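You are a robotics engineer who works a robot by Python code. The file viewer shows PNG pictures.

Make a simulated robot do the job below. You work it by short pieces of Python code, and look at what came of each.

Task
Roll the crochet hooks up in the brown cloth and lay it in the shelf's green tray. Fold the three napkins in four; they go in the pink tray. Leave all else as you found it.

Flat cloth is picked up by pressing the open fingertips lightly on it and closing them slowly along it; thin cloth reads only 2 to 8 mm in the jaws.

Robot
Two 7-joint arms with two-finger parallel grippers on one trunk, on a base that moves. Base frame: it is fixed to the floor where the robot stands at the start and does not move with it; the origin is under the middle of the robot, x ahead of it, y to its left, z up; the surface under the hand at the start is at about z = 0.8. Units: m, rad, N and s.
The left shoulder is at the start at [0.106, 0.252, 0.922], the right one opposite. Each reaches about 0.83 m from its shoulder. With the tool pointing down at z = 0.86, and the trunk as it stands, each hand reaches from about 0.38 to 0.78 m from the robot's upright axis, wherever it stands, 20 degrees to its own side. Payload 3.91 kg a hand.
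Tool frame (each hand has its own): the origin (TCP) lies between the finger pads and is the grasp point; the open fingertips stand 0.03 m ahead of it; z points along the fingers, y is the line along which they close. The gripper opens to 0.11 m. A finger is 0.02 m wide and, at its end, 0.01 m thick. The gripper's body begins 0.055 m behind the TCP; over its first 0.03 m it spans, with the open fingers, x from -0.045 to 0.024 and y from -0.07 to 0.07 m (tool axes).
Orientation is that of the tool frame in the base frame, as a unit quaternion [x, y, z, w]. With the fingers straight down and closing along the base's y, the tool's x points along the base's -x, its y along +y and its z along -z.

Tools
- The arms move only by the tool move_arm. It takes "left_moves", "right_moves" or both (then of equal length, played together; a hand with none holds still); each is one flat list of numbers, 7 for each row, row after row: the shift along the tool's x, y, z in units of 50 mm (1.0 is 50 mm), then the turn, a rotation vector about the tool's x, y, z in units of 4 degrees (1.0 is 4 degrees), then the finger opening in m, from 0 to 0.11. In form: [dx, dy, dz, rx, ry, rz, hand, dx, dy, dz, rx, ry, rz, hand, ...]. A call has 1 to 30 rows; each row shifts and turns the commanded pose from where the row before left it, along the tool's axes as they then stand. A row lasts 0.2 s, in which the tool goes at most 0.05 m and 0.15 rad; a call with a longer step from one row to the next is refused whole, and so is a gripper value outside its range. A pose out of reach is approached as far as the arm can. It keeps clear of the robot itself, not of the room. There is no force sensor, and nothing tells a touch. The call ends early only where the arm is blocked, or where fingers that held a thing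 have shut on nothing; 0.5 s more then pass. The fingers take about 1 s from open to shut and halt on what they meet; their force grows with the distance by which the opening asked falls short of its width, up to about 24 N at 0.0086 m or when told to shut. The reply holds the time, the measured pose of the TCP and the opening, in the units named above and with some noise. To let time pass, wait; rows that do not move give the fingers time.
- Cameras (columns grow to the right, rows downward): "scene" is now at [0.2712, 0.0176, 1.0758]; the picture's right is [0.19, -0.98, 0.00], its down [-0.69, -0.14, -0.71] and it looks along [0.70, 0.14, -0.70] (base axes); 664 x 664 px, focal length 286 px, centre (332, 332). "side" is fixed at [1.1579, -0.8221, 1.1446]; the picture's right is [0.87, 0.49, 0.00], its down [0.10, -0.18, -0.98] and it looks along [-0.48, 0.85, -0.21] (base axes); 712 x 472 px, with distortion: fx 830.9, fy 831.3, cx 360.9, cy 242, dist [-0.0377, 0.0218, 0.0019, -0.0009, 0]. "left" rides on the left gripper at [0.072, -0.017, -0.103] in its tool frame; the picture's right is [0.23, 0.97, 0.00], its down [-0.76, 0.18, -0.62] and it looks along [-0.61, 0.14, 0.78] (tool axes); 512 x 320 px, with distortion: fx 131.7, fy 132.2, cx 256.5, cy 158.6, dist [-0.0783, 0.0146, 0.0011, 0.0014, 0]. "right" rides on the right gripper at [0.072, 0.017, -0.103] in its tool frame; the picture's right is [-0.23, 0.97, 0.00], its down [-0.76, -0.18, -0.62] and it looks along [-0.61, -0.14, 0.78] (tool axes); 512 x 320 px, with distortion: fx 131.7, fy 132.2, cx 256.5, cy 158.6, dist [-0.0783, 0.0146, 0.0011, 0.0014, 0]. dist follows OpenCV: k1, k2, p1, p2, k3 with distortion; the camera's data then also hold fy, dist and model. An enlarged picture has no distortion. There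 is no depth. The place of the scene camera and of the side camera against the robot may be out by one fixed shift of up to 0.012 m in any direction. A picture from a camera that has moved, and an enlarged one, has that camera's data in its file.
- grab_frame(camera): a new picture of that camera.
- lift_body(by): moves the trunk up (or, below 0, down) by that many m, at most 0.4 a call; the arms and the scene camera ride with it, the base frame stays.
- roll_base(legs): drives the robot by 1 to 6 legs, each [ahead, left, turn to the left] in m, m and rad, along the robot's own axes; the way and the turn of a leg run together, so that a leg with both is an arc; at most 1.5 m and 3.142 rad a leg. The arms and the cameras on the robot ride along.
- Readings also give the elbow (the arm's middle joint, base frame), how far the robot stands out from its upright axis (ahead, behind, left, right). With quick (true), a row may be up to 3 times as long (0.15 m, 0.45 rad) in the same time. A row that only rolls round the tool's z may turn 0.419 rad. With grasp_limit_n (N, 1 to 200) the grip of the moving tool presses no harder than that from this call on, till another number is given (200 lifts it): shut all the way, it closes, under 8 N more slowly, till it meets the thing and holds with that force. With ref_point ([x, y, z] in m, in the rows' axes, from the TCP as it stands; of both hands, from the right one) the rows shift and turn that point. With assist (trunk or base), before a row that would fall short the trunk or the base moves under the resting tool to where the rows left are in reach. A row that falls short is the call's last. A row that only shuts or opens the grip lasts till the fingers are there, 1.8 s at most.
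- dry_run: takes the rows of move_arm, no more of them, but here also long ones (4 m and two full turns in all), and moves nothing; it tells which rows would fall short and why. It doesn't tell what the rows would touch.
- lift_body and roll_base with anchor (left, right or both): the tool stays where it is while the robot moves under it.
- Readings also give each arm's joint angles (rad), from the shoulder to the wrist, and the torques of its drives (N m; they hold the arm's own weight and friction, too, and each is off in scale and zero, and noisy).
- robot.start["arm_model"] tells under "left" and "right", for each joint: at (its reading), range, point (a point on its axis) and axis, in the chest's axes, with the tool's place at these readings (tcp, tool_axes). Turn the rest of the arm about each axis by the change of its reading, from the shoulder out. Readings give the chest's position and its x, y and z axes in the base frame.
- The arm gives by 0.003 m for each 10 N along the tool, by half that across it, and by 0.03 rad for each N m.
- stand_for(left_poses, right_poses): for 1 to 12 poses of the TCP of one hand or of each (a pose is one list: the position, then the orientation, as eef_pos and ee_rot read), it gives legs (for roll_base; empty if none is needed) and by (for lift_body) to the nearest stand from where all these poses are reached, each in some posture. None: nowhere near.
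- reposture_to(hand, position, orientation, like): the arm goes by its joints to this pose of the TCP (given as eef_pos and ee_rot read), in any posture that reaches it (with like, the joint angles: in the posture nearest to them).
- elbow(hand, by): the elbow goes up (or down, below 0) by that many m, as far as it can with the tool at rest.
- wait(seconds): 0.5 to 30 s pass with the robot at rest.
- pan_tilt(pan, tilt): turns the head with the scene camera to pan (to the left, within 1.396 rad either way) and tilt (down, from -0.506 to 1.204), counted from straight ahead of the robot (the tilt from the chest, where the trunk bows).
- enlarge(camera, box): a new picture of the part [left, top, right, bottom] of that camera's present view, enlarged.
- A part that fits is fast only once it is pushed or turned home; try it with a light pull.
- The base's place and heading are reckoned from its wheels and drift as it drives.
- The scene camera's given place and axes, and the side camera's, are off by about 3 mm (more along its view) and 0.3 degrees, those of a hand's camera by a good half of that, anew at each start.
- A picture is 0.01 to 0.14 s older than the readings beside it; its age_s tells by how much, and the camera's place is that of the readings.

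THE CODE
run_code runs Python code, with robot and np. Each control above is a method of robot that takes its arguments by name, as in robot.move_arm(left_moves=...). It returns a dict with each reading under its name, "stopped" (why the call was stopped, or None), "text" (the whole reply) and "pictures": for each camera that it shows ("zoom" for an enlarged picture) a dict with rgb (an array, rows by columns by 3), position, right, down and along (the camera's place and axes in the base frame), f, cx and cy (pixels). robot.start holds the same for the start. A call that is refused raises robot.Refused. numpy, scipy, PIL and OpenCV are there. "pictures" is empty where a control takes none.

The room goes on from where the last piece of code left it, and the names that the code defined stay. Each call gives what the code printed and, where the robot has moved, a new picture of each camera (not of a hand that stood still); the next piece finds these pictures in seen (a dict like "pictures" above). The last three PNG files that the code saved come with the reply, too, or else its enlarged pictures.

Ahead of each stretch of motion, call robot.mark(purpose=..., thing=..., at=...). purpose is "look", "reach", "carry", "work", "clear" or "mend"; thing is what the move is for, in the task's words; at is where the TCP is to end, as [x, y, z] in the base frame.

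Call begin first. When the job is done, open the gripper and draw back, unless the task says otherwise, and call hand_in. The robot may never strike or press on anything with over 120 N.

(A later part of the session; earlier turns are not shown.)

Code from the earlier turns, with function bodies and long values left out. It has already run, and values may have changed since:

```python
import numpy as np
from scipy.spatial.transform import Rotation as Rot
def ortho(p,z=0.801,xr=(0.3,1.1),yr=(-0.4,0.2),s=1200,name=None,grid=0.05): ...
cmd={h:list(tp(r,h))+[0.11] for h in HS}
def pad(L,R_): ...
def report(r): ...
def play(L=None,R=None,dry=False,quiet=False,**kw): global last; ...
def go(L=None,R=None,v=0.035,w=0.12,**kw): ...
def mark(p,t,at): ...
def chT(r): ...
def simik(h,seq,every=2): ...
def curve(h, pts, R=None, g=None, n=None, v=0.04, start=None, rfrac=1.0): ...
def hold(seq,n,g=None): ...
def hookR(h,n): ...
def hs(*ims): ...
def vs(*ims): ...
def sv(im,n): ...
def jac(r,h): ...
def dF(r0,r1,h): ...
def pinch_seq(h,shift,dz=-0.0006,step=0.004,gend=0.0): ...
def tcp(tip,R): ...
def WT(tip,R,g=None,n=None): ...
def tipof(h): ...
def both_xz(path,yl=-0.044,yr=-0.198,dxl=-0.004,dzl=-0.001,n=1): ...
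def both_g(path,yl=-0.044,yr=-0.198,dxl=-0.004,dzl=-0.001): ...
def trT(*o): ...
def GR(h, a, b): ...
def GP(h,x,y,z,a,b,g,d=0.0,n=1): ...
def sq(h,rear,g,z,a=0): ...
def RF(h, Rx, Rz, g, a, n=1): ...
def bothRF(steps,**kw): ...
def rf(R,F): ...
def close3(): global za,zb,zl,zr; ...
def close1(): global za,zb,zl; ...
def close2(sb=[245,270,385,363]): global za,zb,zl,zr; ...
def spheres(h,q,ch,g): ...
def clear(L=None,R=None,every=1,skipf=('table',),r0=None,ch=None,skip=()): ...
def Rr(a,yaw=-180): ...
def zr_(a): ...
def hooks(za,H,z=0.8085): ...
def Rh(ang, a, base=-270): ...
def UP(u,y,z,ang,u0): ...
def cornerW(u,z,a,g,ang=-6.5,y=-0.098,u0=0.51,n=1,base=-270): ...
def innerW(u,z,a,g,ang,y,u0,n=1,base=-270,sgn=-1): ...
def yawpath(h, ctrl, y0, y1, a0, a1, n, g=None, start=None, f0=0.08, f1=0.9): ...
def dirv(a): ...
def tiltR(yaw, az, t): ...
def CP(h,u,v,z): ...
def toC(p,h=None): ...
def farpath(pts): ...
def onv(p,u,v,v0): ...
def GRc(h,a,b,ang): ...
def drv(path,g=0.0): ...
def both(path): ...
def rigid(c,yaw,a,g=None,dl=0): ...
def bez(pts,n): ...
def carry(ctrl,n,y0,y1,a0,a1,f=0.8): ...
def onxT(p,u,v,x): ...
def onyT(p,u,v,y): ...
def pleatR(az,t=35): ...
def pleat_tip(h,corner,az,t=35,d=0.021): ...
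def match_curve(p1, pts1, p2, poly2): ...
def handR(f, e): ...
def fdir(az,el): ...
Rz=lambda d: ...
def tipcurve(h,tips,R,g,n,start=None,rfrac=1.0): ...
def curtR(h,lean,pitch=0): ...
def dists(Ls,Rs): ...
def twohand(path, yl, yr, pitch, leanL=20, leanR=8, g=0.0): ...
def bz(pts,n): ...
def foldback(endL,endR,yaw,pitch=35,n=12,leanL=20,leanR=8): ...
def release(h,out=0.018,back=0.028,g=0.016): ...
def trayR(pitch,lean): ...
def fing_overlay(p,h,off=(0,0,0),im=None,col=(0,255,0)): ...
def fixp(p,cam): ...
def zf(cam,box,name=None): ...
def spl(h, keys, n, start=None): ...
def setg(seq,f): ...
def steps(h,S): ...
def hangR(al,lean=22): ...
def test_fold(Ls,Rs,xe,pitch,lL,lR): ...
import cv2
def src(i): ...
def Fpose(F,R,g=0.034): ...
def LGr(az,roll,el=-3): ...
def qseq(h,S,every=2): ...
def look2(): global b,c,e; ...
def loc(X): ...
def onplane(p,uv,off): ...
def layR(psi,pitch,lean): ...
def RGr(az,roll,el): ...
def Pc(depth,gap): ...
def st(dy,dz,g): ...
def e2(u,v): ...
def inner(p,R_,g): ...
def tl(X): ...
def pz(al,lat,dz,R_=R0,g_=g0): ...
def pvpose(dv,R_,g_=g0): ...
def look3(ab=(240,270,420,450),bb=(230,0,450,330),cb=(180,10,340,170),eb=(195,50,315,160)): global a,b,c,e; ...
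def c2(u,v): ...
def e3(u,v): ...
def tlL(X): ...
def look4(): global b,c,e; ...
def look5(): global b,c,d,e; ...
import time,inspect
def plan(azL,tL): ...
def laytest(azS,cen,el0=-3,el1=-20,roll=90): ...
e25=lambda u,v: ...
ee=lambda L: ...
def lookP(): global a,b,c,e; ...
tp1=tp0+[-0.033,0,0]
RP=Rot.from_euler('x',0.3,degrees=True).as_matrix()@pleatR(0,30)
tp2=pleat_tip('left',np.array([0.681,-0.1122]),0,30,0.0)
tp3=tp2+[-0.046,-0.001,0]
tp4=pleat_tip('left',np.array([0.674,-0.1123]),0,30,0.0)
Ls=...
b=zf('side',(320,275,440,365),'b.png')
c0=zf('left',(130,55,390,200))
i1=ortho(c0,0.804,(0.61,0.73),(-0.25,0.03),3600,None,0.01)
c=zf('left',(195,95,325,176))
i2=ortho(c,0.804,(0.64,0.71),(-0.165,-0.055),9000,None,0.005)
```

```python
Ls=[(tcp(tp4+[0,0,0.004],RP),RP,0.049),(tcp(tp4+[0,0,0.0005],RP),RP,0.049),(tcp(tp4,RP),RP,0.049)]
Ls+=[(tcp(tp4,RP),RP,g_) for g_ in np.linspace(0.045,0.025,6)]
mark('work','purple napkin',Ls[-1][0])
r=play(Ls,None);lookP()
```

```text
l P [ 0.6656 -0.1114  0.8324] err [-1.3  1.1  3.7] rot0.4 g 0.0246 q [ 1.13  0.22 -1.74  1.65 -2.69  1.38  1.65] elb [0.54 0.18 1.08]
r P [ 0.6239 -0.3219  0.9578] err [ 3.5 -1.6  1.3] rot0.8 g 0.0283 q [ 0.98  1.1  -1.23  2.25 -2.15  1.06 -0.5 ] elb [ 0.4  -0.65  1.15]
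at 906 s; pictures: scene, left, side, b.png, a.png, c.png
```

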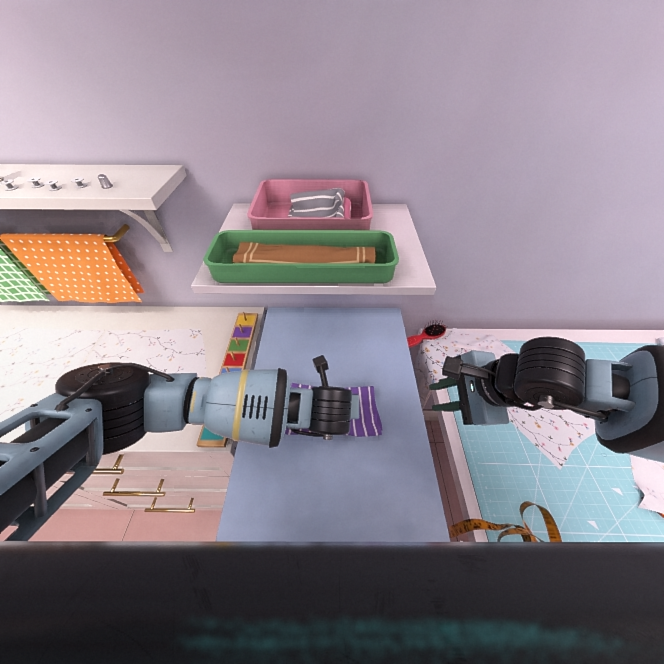

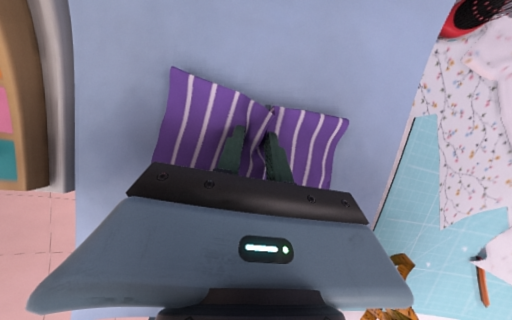

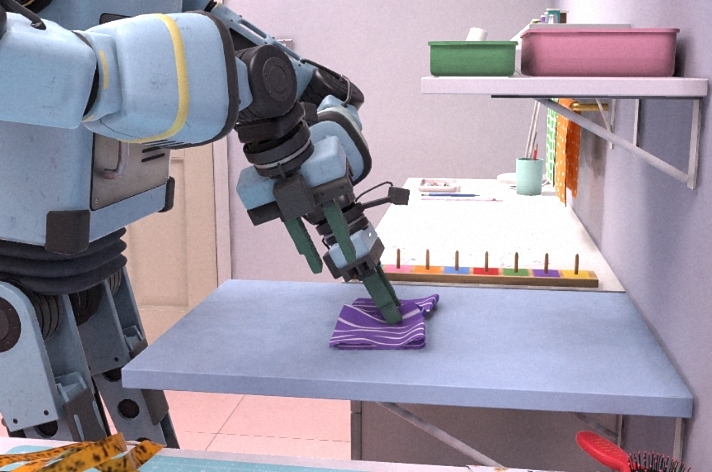

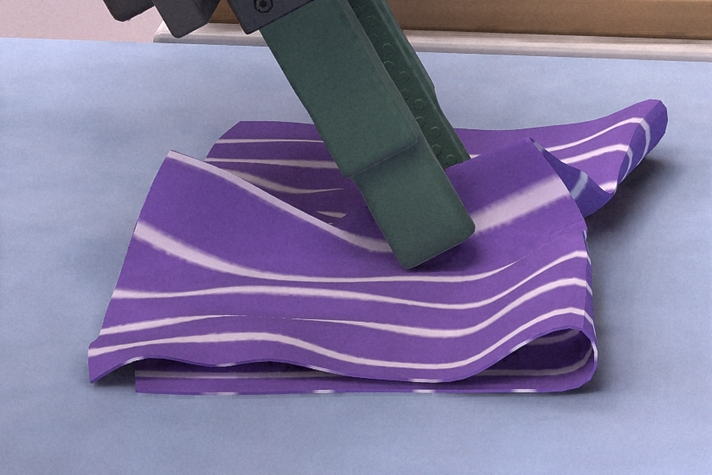

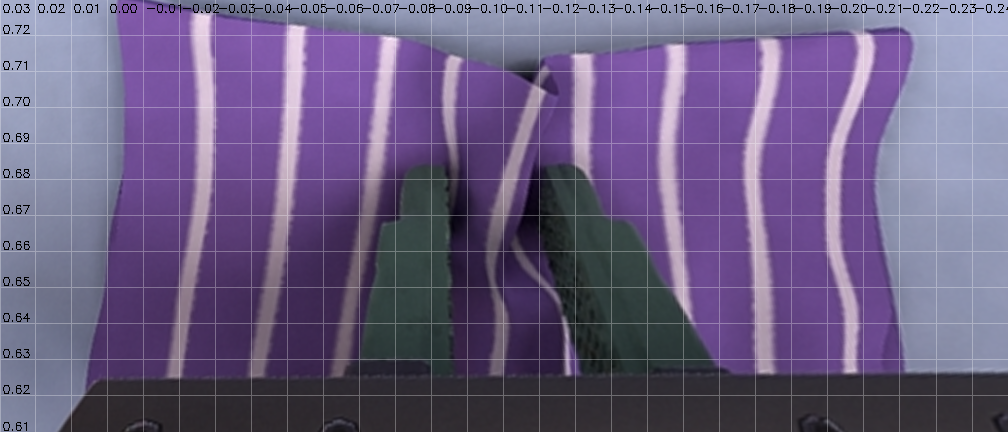

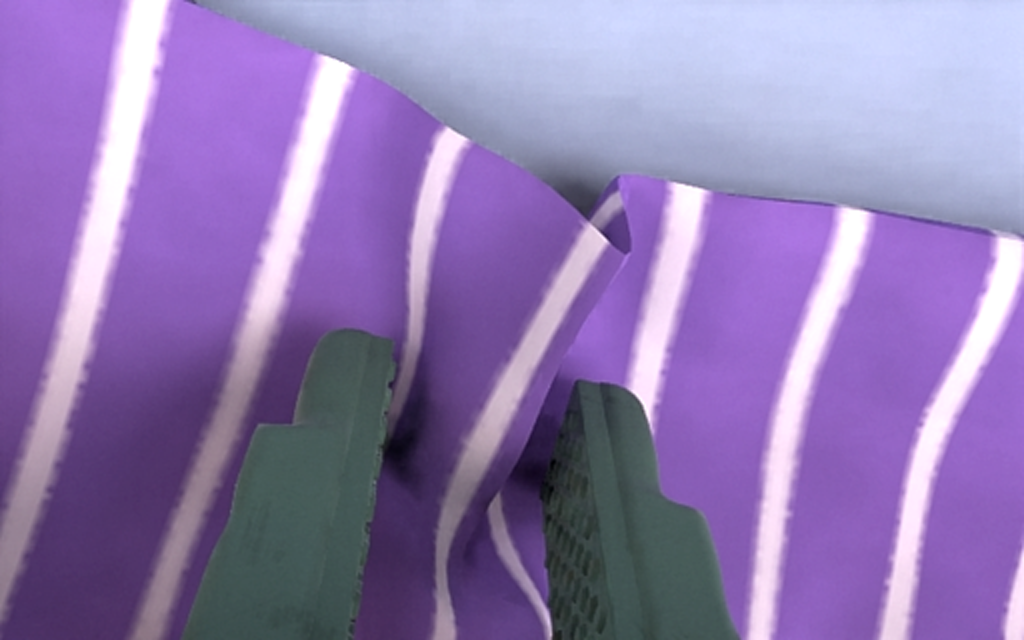

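```python
Ls=[(tcp(tp4+[0,0,dz_],RP),RP,g_) for dz_,g_ in [(0.0,0.021),(0.0002,0.0175),(0.0004,0.014),(0.0004,0.014)]]
r=play(Ls,None);lookP()
```

```text
l P [ 0.6656 -0.1111  0.8324] err [-1.3  1.4  3.3] rot0.4 g 0.014 q [ 1.13  0.22 -1.73  1.65 -2.69  1.38  1.65] elb [0.54 0.18 1.08]
r P [ 0.6238 -0.3218  0.9578] err [ 3.4 -1.6  1.3] rot0.8 g 0.0283 q [ 0.98  1.1  -1.23  2.25 -2.15  1.06 -0.5 ] elb [ 0.4  -0.65  1.15]
at 908 s; pictures: scene, left, side, b.png, a.png, c.png
```

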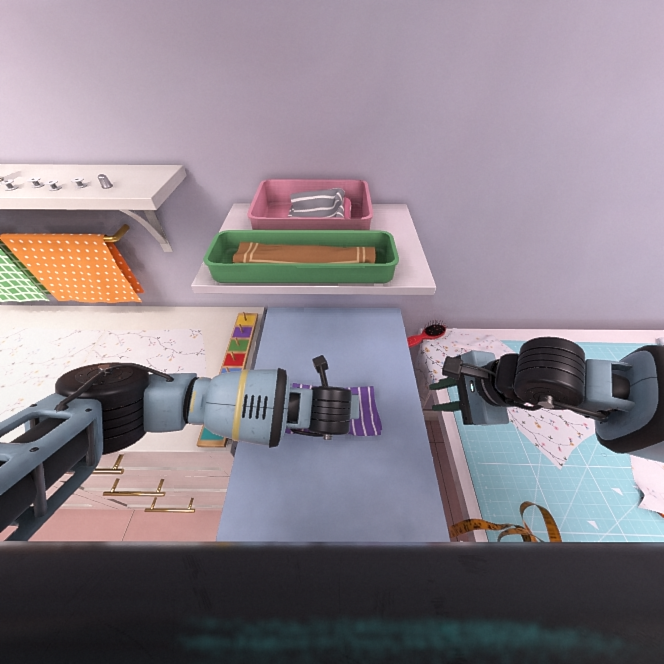

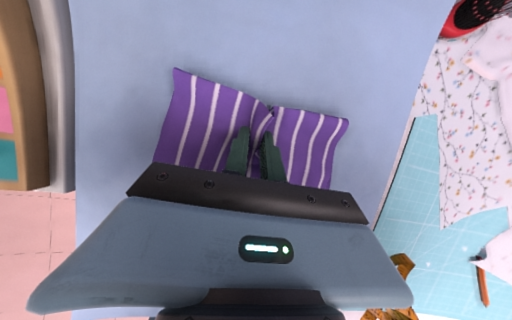

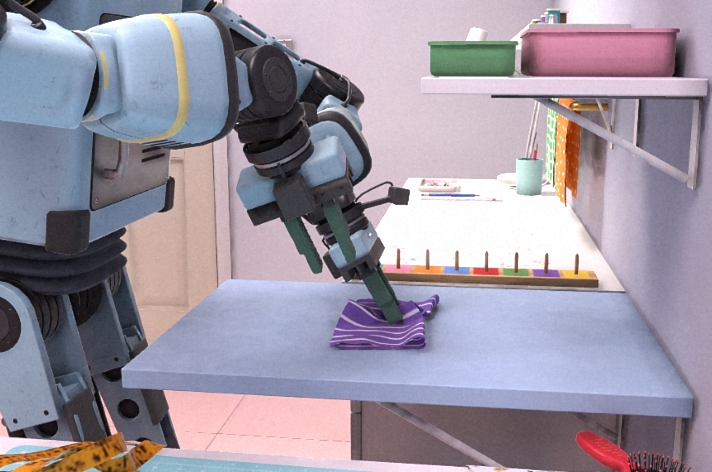

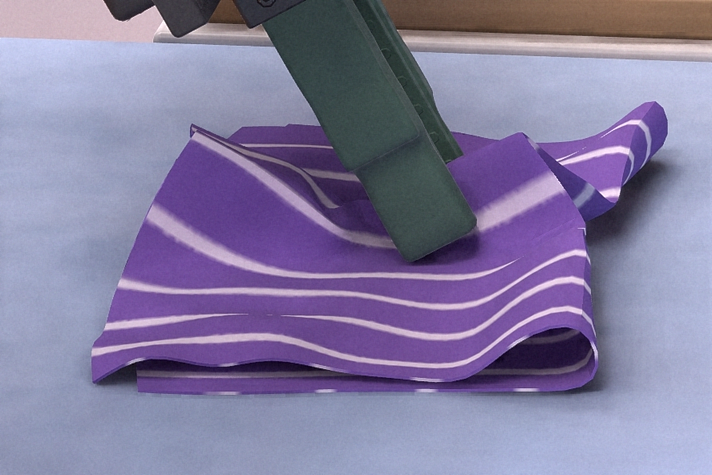

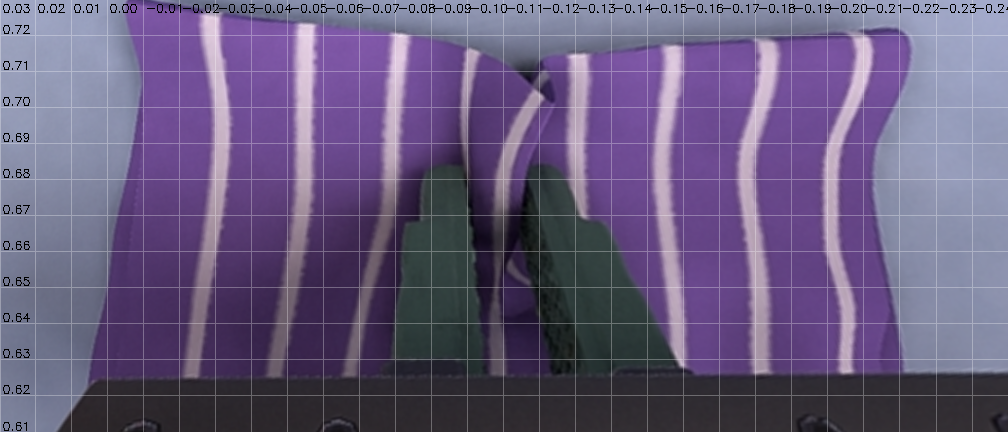

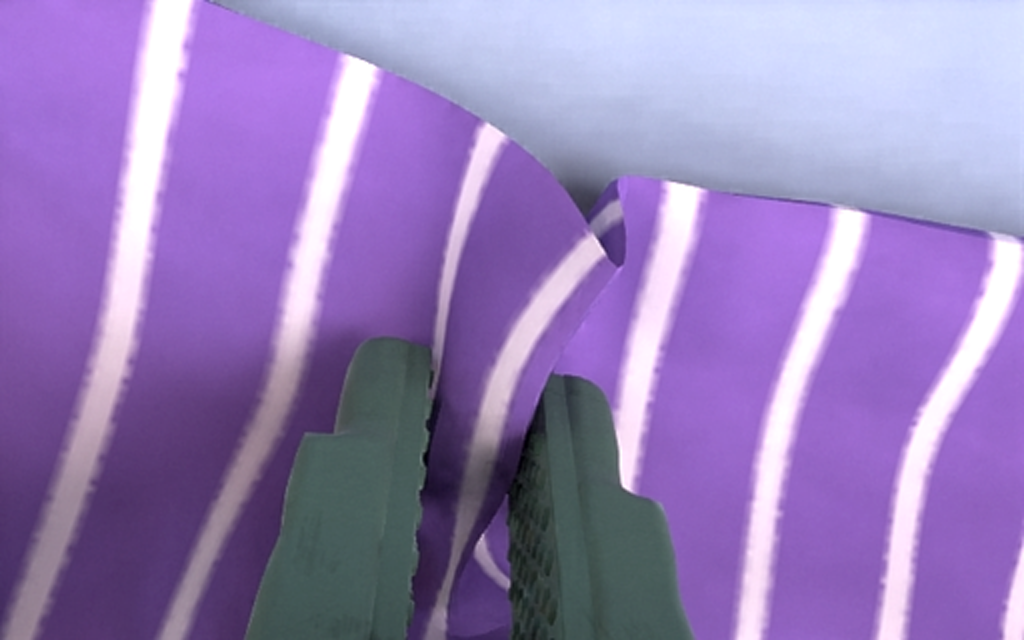

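```python
Ls=[(tcp(tp4+[0,dy_,dz_],RP),RP,g_) for dy_,dz_,g_ in [(0,0.003,0.014),(0,0.007,0.02),(-0.001,0.009,0.032),(-0.002,0.009,0.044),(-0.002,0.009,0.048),(-0.002,0.009,0.048)]]
mark('mend','purple napkin',Ls[-1][0])
r=play(Ls,None);time.sleep(1);lookP()
c=zf('left',(195,95,325,176));i2=ortho(c,0.804,(0.64,0.71),(-0.165,-0.055),9000,None,0.005);sv(i2,'c.png')
```

```text
l P [ 0.6659 -0.1126  0.8395] err [-1.   1.9  1.8] rot0.4 g 0.0476 q [ 1.14  0.22 -1.73  1.66 -2.68  1.39  1.65] elb [0.54 0.18 1.08]
r P [ 0.6242 -0.322   0.9579] err [ 3.8 -1.7  1.4] rot0.8 g 0.0283 q [ 0.98  1.1  -1.23  2.25 -2.15  1.06 -0.5 ] elb [ 0.4  -0.65  1.15]
at 909 s; pictures: scene, left, side, b.png, a.png, c.png
```

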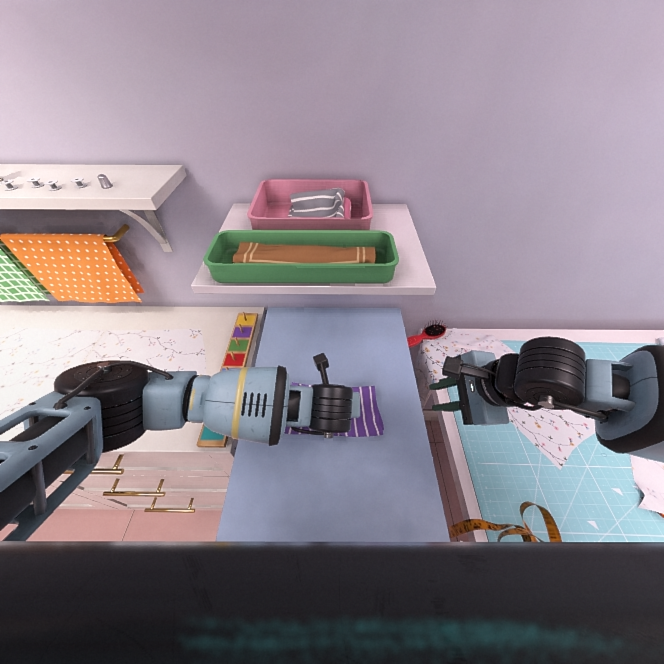

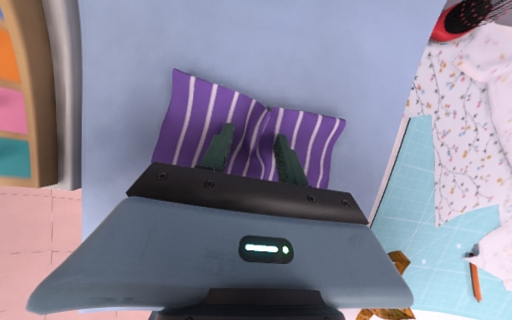

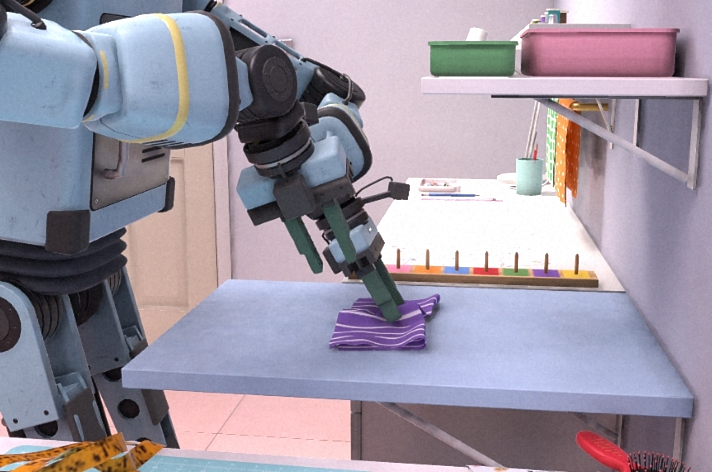

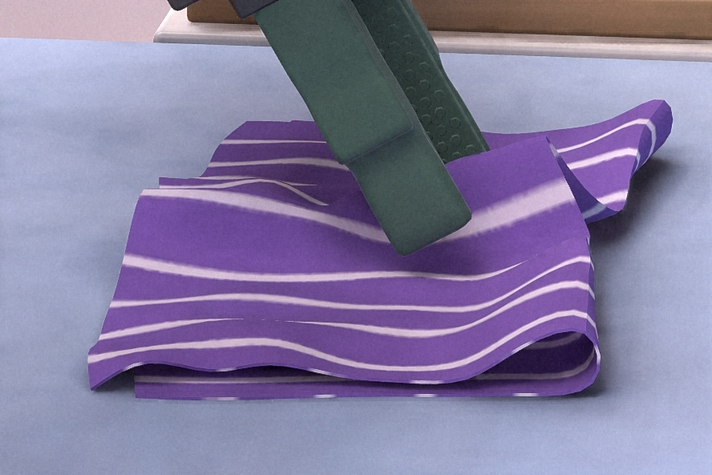

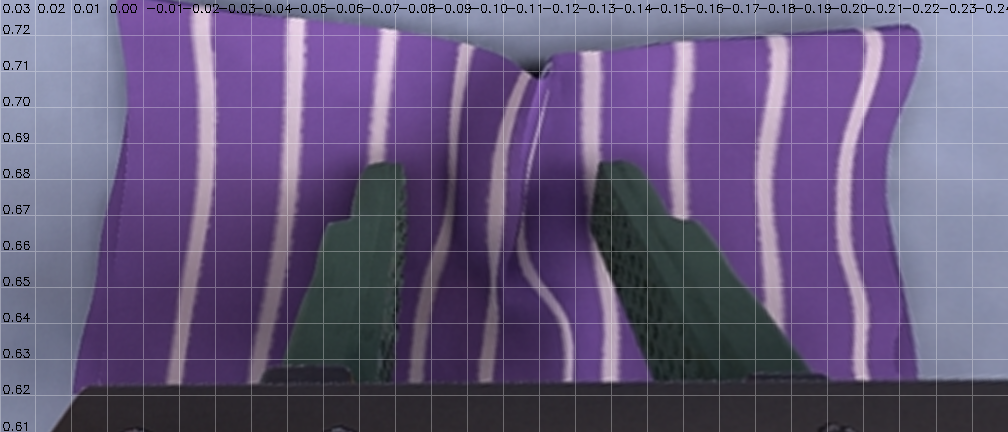

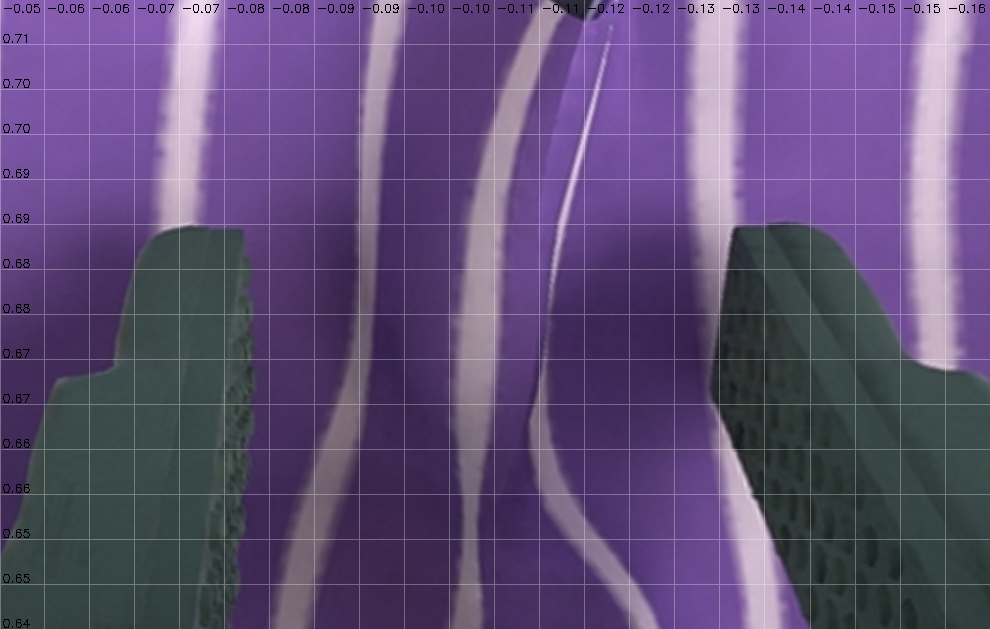

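```python
c=zf('left',(215,85,305,165));sv(cv2.resize(np.clip(c['rgb']*1.3,0,255).astype(np.uint8),None,fx=2,fy=2,interpolation=cv2.INTER_CUBIC),'c.png')
e=zf('right',(205,0,285,50),'a.png')
```

```text
at 909 s; pictures: c.png, a.png
```

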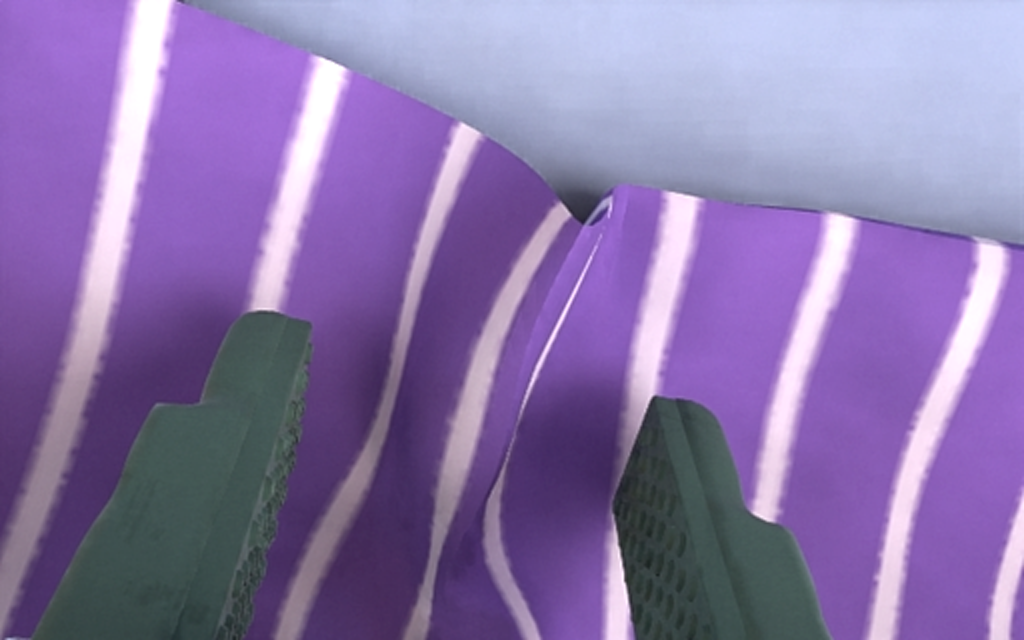

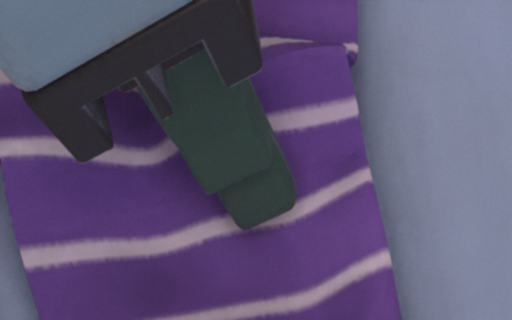

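```python
print('s6');H6=match_curve(c,np.array([(598,238),(565,310),(535,375),(512,445),(495,500),(492,550),(510,595),(530,635)])/2,b,[(140,193),(200,194),(260,206),(330,223),(385,237),(425,238),(470,225),(520,203),(570,185)])
print('s7');H7=match_curve(c,np.array([(682,200),(660,300),(640,390),(618,530),(615,630)])/2,b,[(125,258),(200,274),(300,278),(400,275),(480,277),(520,265),(585,235)])
print('crest');Hc=match_curve(c,np.array([(585,225),(555,275),(525,340),(505,400),(485,470)])/2,b,[(330,205),(400,185),(470,158),(510,148),(548,138)])
```

```text
s6
[299. 119.] [539. 196.] [ 0.7024 -0.1197  0.8209] [0.0002, 0.0002]
[282.5 155. ] [503. 210.] [ 0.6929 -0.118   0.8162] [0.0001, 0.0001]
[267.5 187.5] [465. 227.] [ 0.6832 -0.1164  0.811 ] [0.0002, 0.0002]
[256.  222.5] [424. 238.] [ 0.6725 -0.1156  0.8073] [0.0001, 0.0001]
[247.5 250. ] [389. 237.] [ 0.6634 -0.1148  0.8069] [0.0002, 0.0002]
[246. 275.] [360. 231.] [ 0.6559 -0.1157  0.8086] [0.0001, 0.0001]
[255.  297.5] [334. 224.] [ 0.6497 -0.1196  0.8113] [0.0002, 0.0002]
[265.  317.5] [313. 219.] [ 0.6447 -0.1235  0.8136] [0.0, 0.0]
s7
[341. 100.] [574. 240.] [ 0.712  -0.132   0.8134] [0.0001, 0.0001]
[330. 150.] [519. 265.] [ 0.6986 -0.1338  0.8068] [0.0002, 0.0002]
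[320. 195.] [467. 277.] [ 0.6852 -0.1346  0.8035] [0.0001, 0.0001]
[309. 265.] [376. 276.] [ 0.6624 -0.1362  0.8032] [0.0002, 0.0002]
[307.5 315. ] [309. 278.] [ 0.646  -0.1395  0.803 ] [0.0002, 0.0002]
crest
[292.5 112.5] [536. 141.] [ 0.7009 -0.1153  0.8341] [0.0, 0.0]
[277.5 137.5] [511. 148.] [ 0.6945 -0.1133  0.8316] [0.0001, 0.0001]
[262.5 170. ] [478. 156.] [ 0.686  -0.1115  0.8286] [0.0001, 0.0001]
[252.5 200. ] [448. 167.] [ 0.6781 -0.1109  0.8252] [0.0, 0.0]
[242.5 235. ] [409. 181.] [ 0.6681 -0.1107  0.8208] [0.0, 0.0]
at 909 s; pictures: none, as the robot has not moved
```

```python
tp5=pleat_tip('left',np.array([0.693,-0.1148]),0,30,0.0);tp5[2]-=0.0017
Ls=[(tcp(p_,RP),RP,g_) for p_,g_ in [(tp4+[0.007,-0.002,0.012],0.044),(tp5+[-0.003,0,0.012],0.038),(tp5+[0,0,0.008],0.038),(tp5+[0,0,0.003],0.038),(tp5,0.038),(tp5,0.038)]]
Ls+=[(tcp(tp5,RP),RP,g_) for g_ in np.linspace(0.034,0.014,6)]+[(tcp(tp5,RP),RP,0.014)]
mark('mend','purple napkin',Ls[-1][0])
r=play(Ls,None);lookP()
```

```text
l P [ 0.6843 -0.1139  0.8324] err [-1.6  1.1  3.4] rot0.2 g 0.0143 q [ 1.14  0.2  -1.72  1.59 -2.67  1.34  1.61] elb [0.54 0.18 1.08]
r P [ 0.6239 -0.3219  0.9578] err [ 3.5 -1.6  1.3] rot0.8 g 0.0283 q [ 0.98  1.1  -1.23  2.25 -2.15  1.06 -0.5 ] elb [ 0.4  -0.65  1.15]
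at 912 s; pictures: scene, left, side, b.png, a.png, c.png
```

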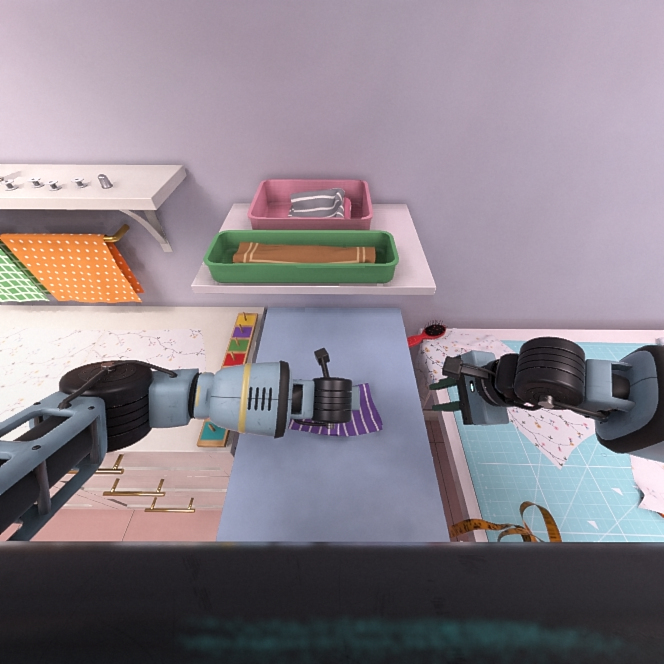

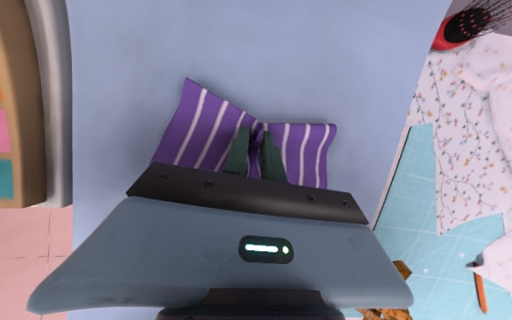

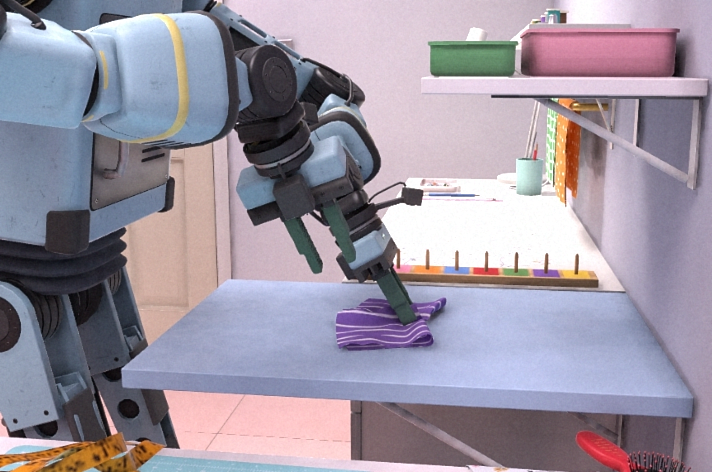

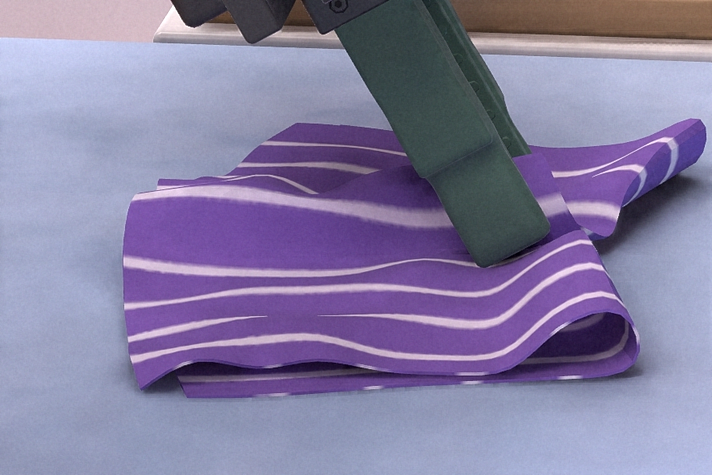

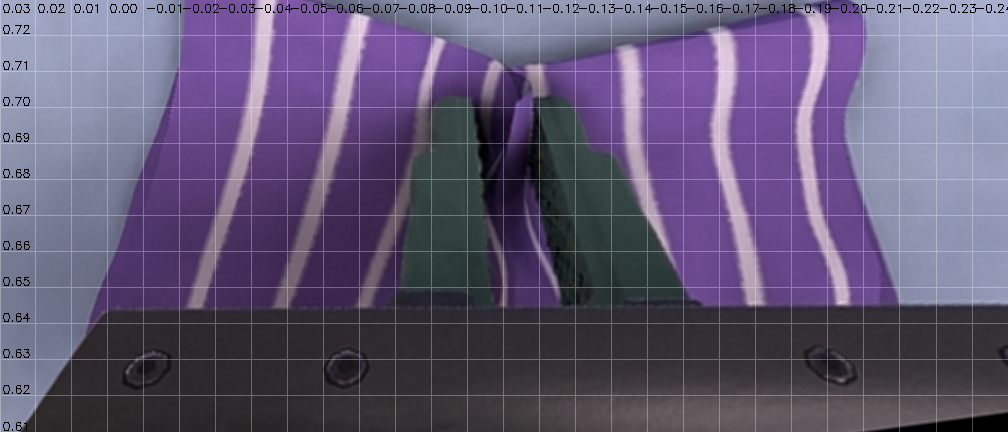

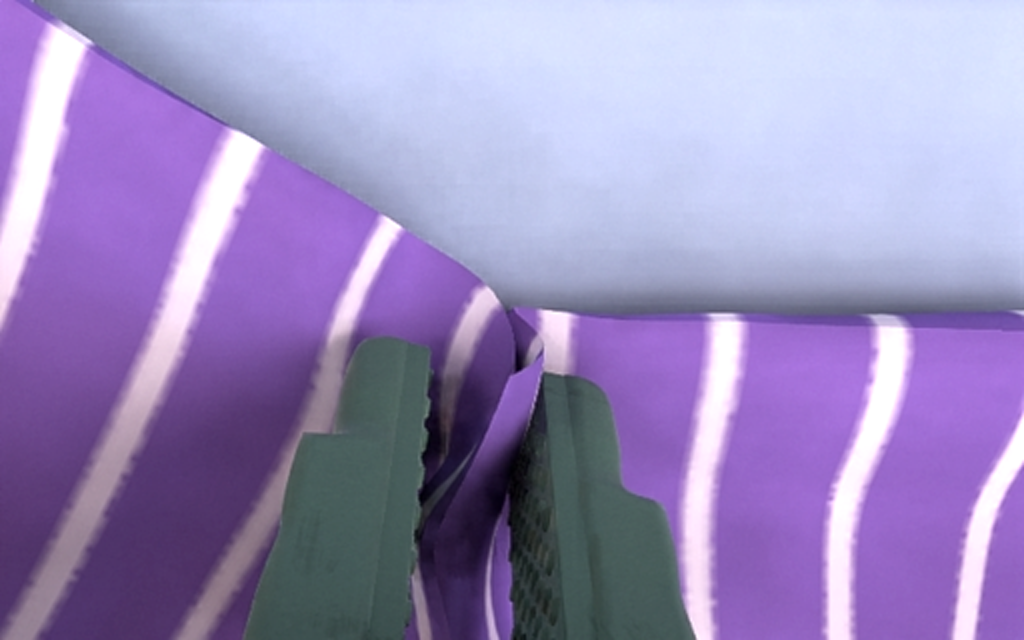

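```python
import time
lookP()
```

```text
at 912 s; pictures: b.png, a.png, c.png
```

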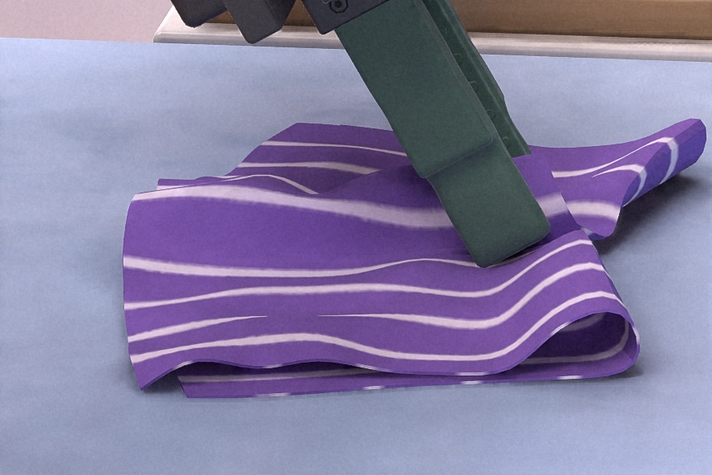

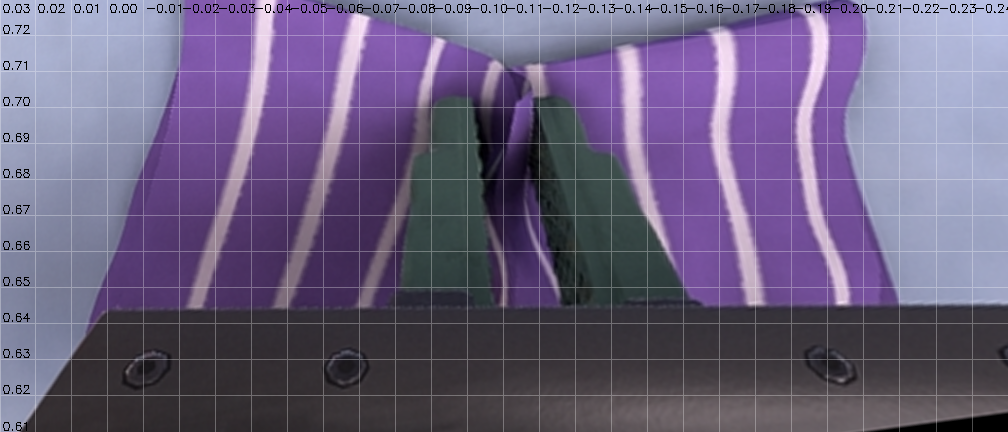

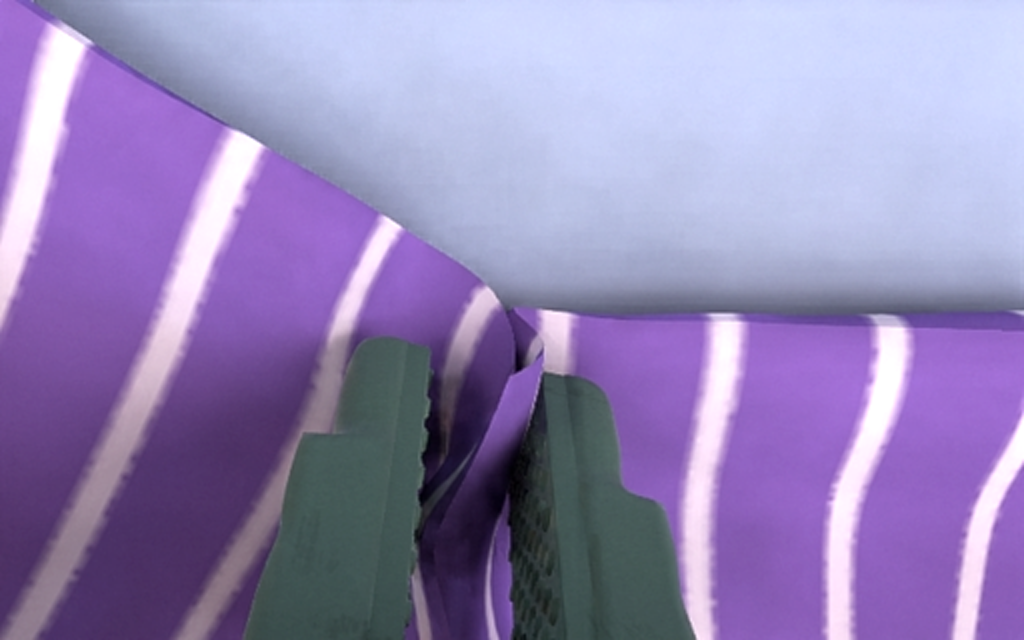

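```python
import linecache
ks=[k for k in linecache.cache.keys() if not k.startswith('/')]
print(len(ks),ks[-5:])
print(cmd['left'],tp5)
a=zf('scene',(220,250,440,470),'a.png');b=zf('side',(300,240,460,380),'b.png');e=zf('right',(0,0,512,320),'c.png')
```

```text
549 ['code544', 'code545', 'code546', 'code547', 'code548']
[array([ 0.6859, -0.1149,  0.829 ]), array([[ 0.866 ,  0.    ,  0.5   ],
       [-0.0026, -1.    ,  0.0045],
       [ 0.5   , -0.0052, -0.866 ]]), 0.014] [ 0.7009 -0.1148  0.803 ]
at 912 s; pictures: a.png, b.png, c.png
```

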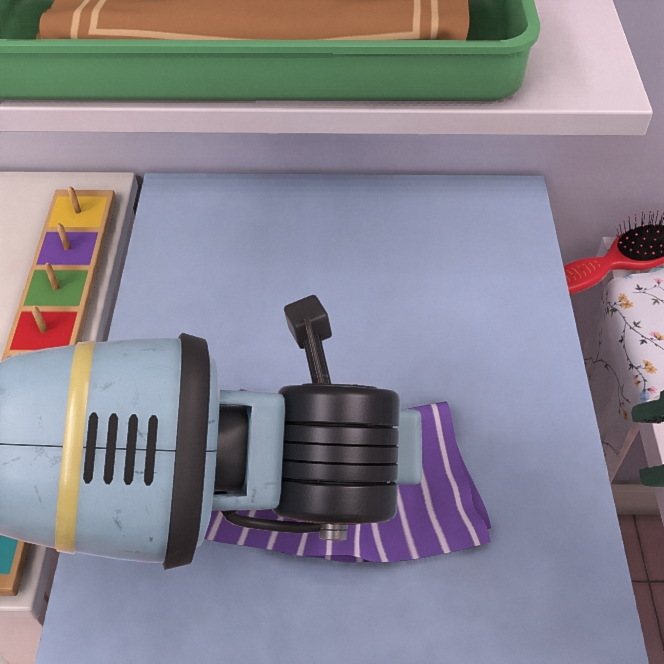

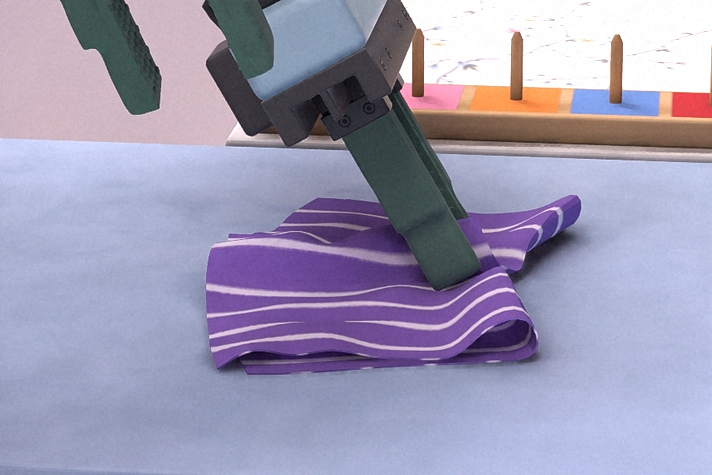

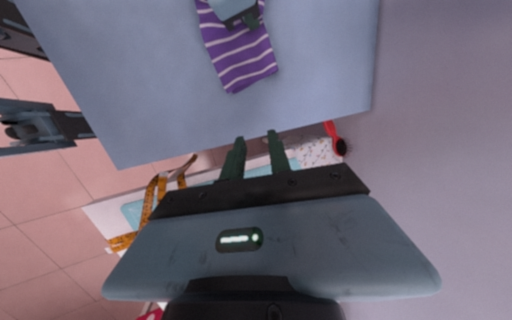

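```python
Ls=[(tcp(tp5+[0,0,dz_],RP),RP,g_) for dz_,g_ in [(0,0.0105),(0.0003,0.007),(0.0005,0.0),(0.0005,0.0),(0.0005,0.0)]]
mark('work','purple napkin',Ls[-1][0])
r=play(Ls,None);lookP()
```

```text
l P [ 0.684  -0.1142  0.8324] err [-1.9  0.8  2.9] rot0.2 g 0.0028 q [ 1.14  0.2  -1.72  1.59 -2.67  1.35  1.61] elb [0.54 0.18 1.08]
r P [ 0.6241 -0.3219  0.9578] err [ 3.7 -1.7  1.3] rot0.8 g 0.0283 q [ 0.98  1.1  -1.23  2.25 -2.15  1.06 -0.5 ] elb [ 0.4  -0.65  1.15]
at 914 s; pictures: scene, left, side, b.png, a.png, c.png
```

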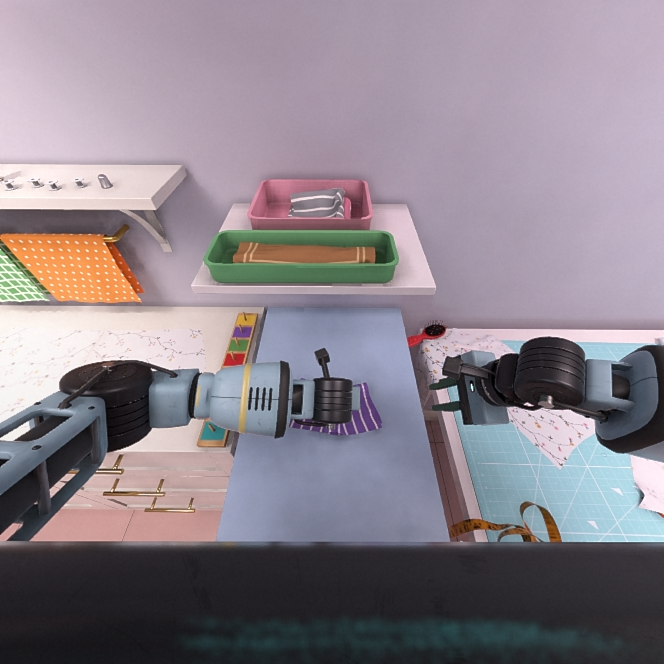

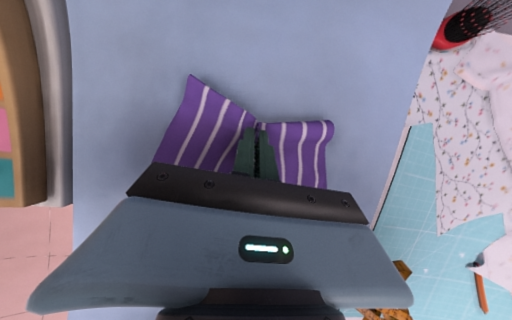

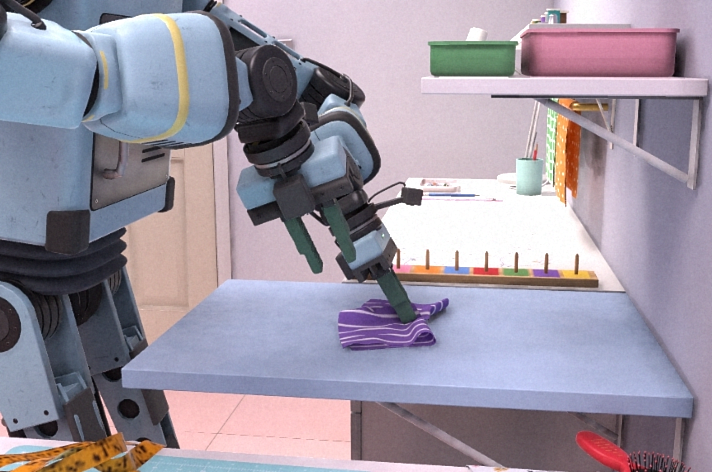

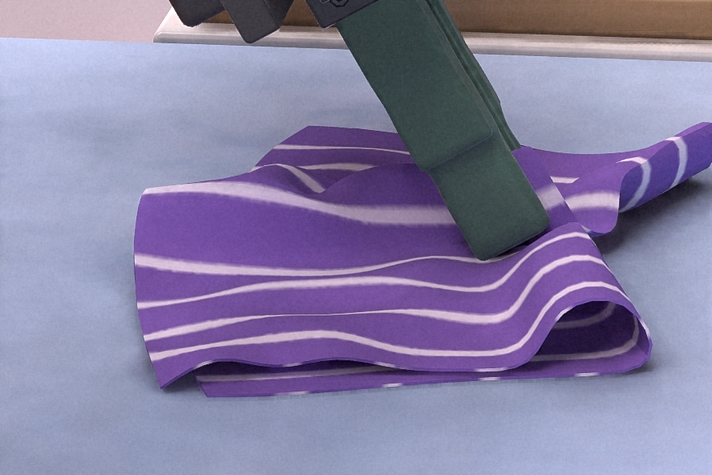

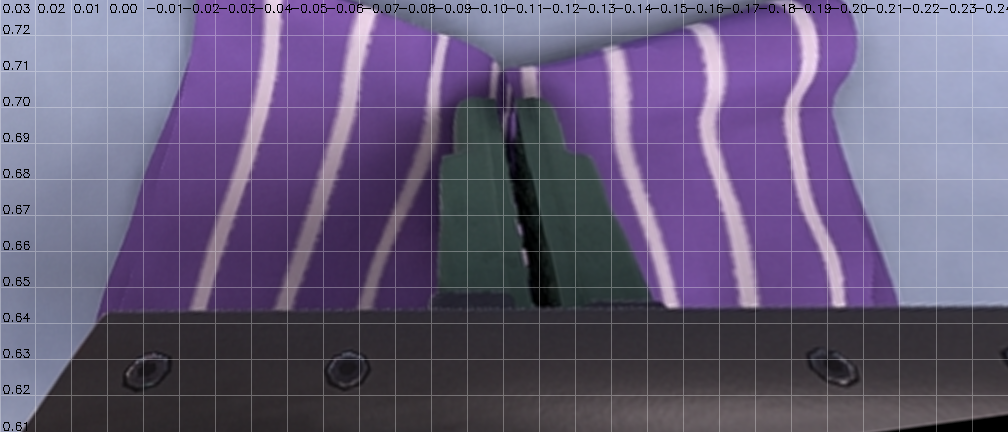

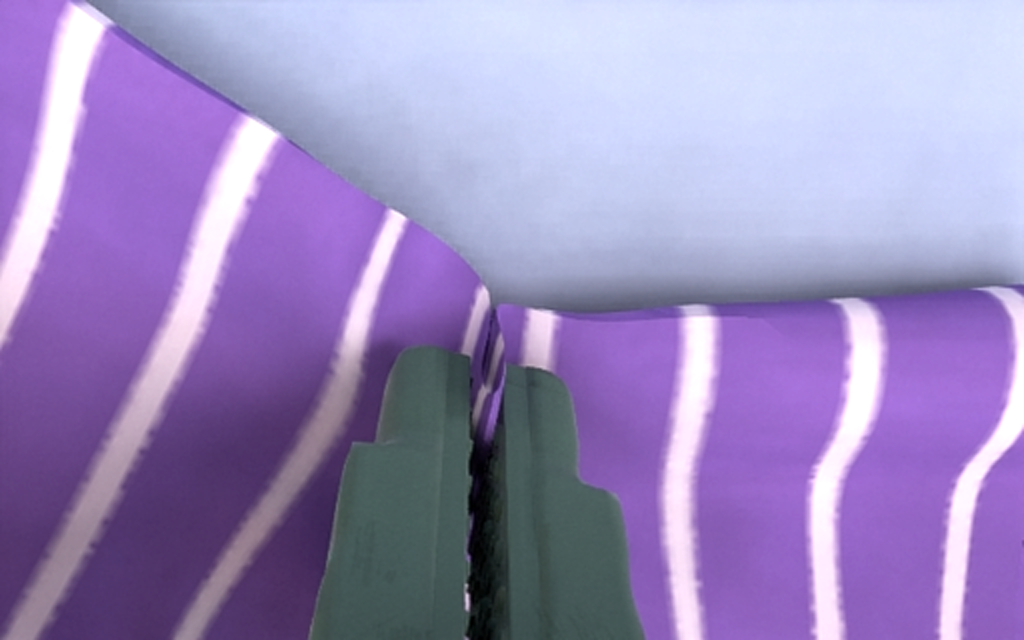

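```python
t0=tipof('left')
RQ=Rot.from_euler('x',0.3,degrees=True).as_matrix()@pleatR(0,25)
Ls=tipcurve('left',[t0+[0,0,0.015],t0+[-0.002,0,0.032]],RQ,0.0,7)
mark('work','purple napkin',Ls[-1][0])
r=play(Ls,None)
b=zf('side',(310,250,450,365),'b.png');a=zf('scene',(280,360,400,460),'a.png')
c=zf('left',(170,55,350,200));sv(cv2.resize(np.clip(c['rgb']*1.3,0,255).astype(np.uint8),None,fx=2,fy=2,interpolation=cv2.INTER_CUBIC),'c.png')
```

```text
l P [ 0.6847 -0.1132  0.8648] err [-1.5  1.8  2.1] rot0.2 g 0.0028 q [ 1.19  0.22 -1.65  1.63 -2.52  1.4   1.54] elb [0.55 0.18 1.1 ]
r P [ 0.6241 -0.3219  0.9578] err [ 3.7 -1.7  1.3] rot0.8 g 0.0283 q [ 0.98  1.1  -1.23  2.25 -2.15  1.06 -0.5 ] elb [ 0.4  -0.65  1.15]
at 916 s; pictures: scene, left, side, b.png, a.png, c.png
```

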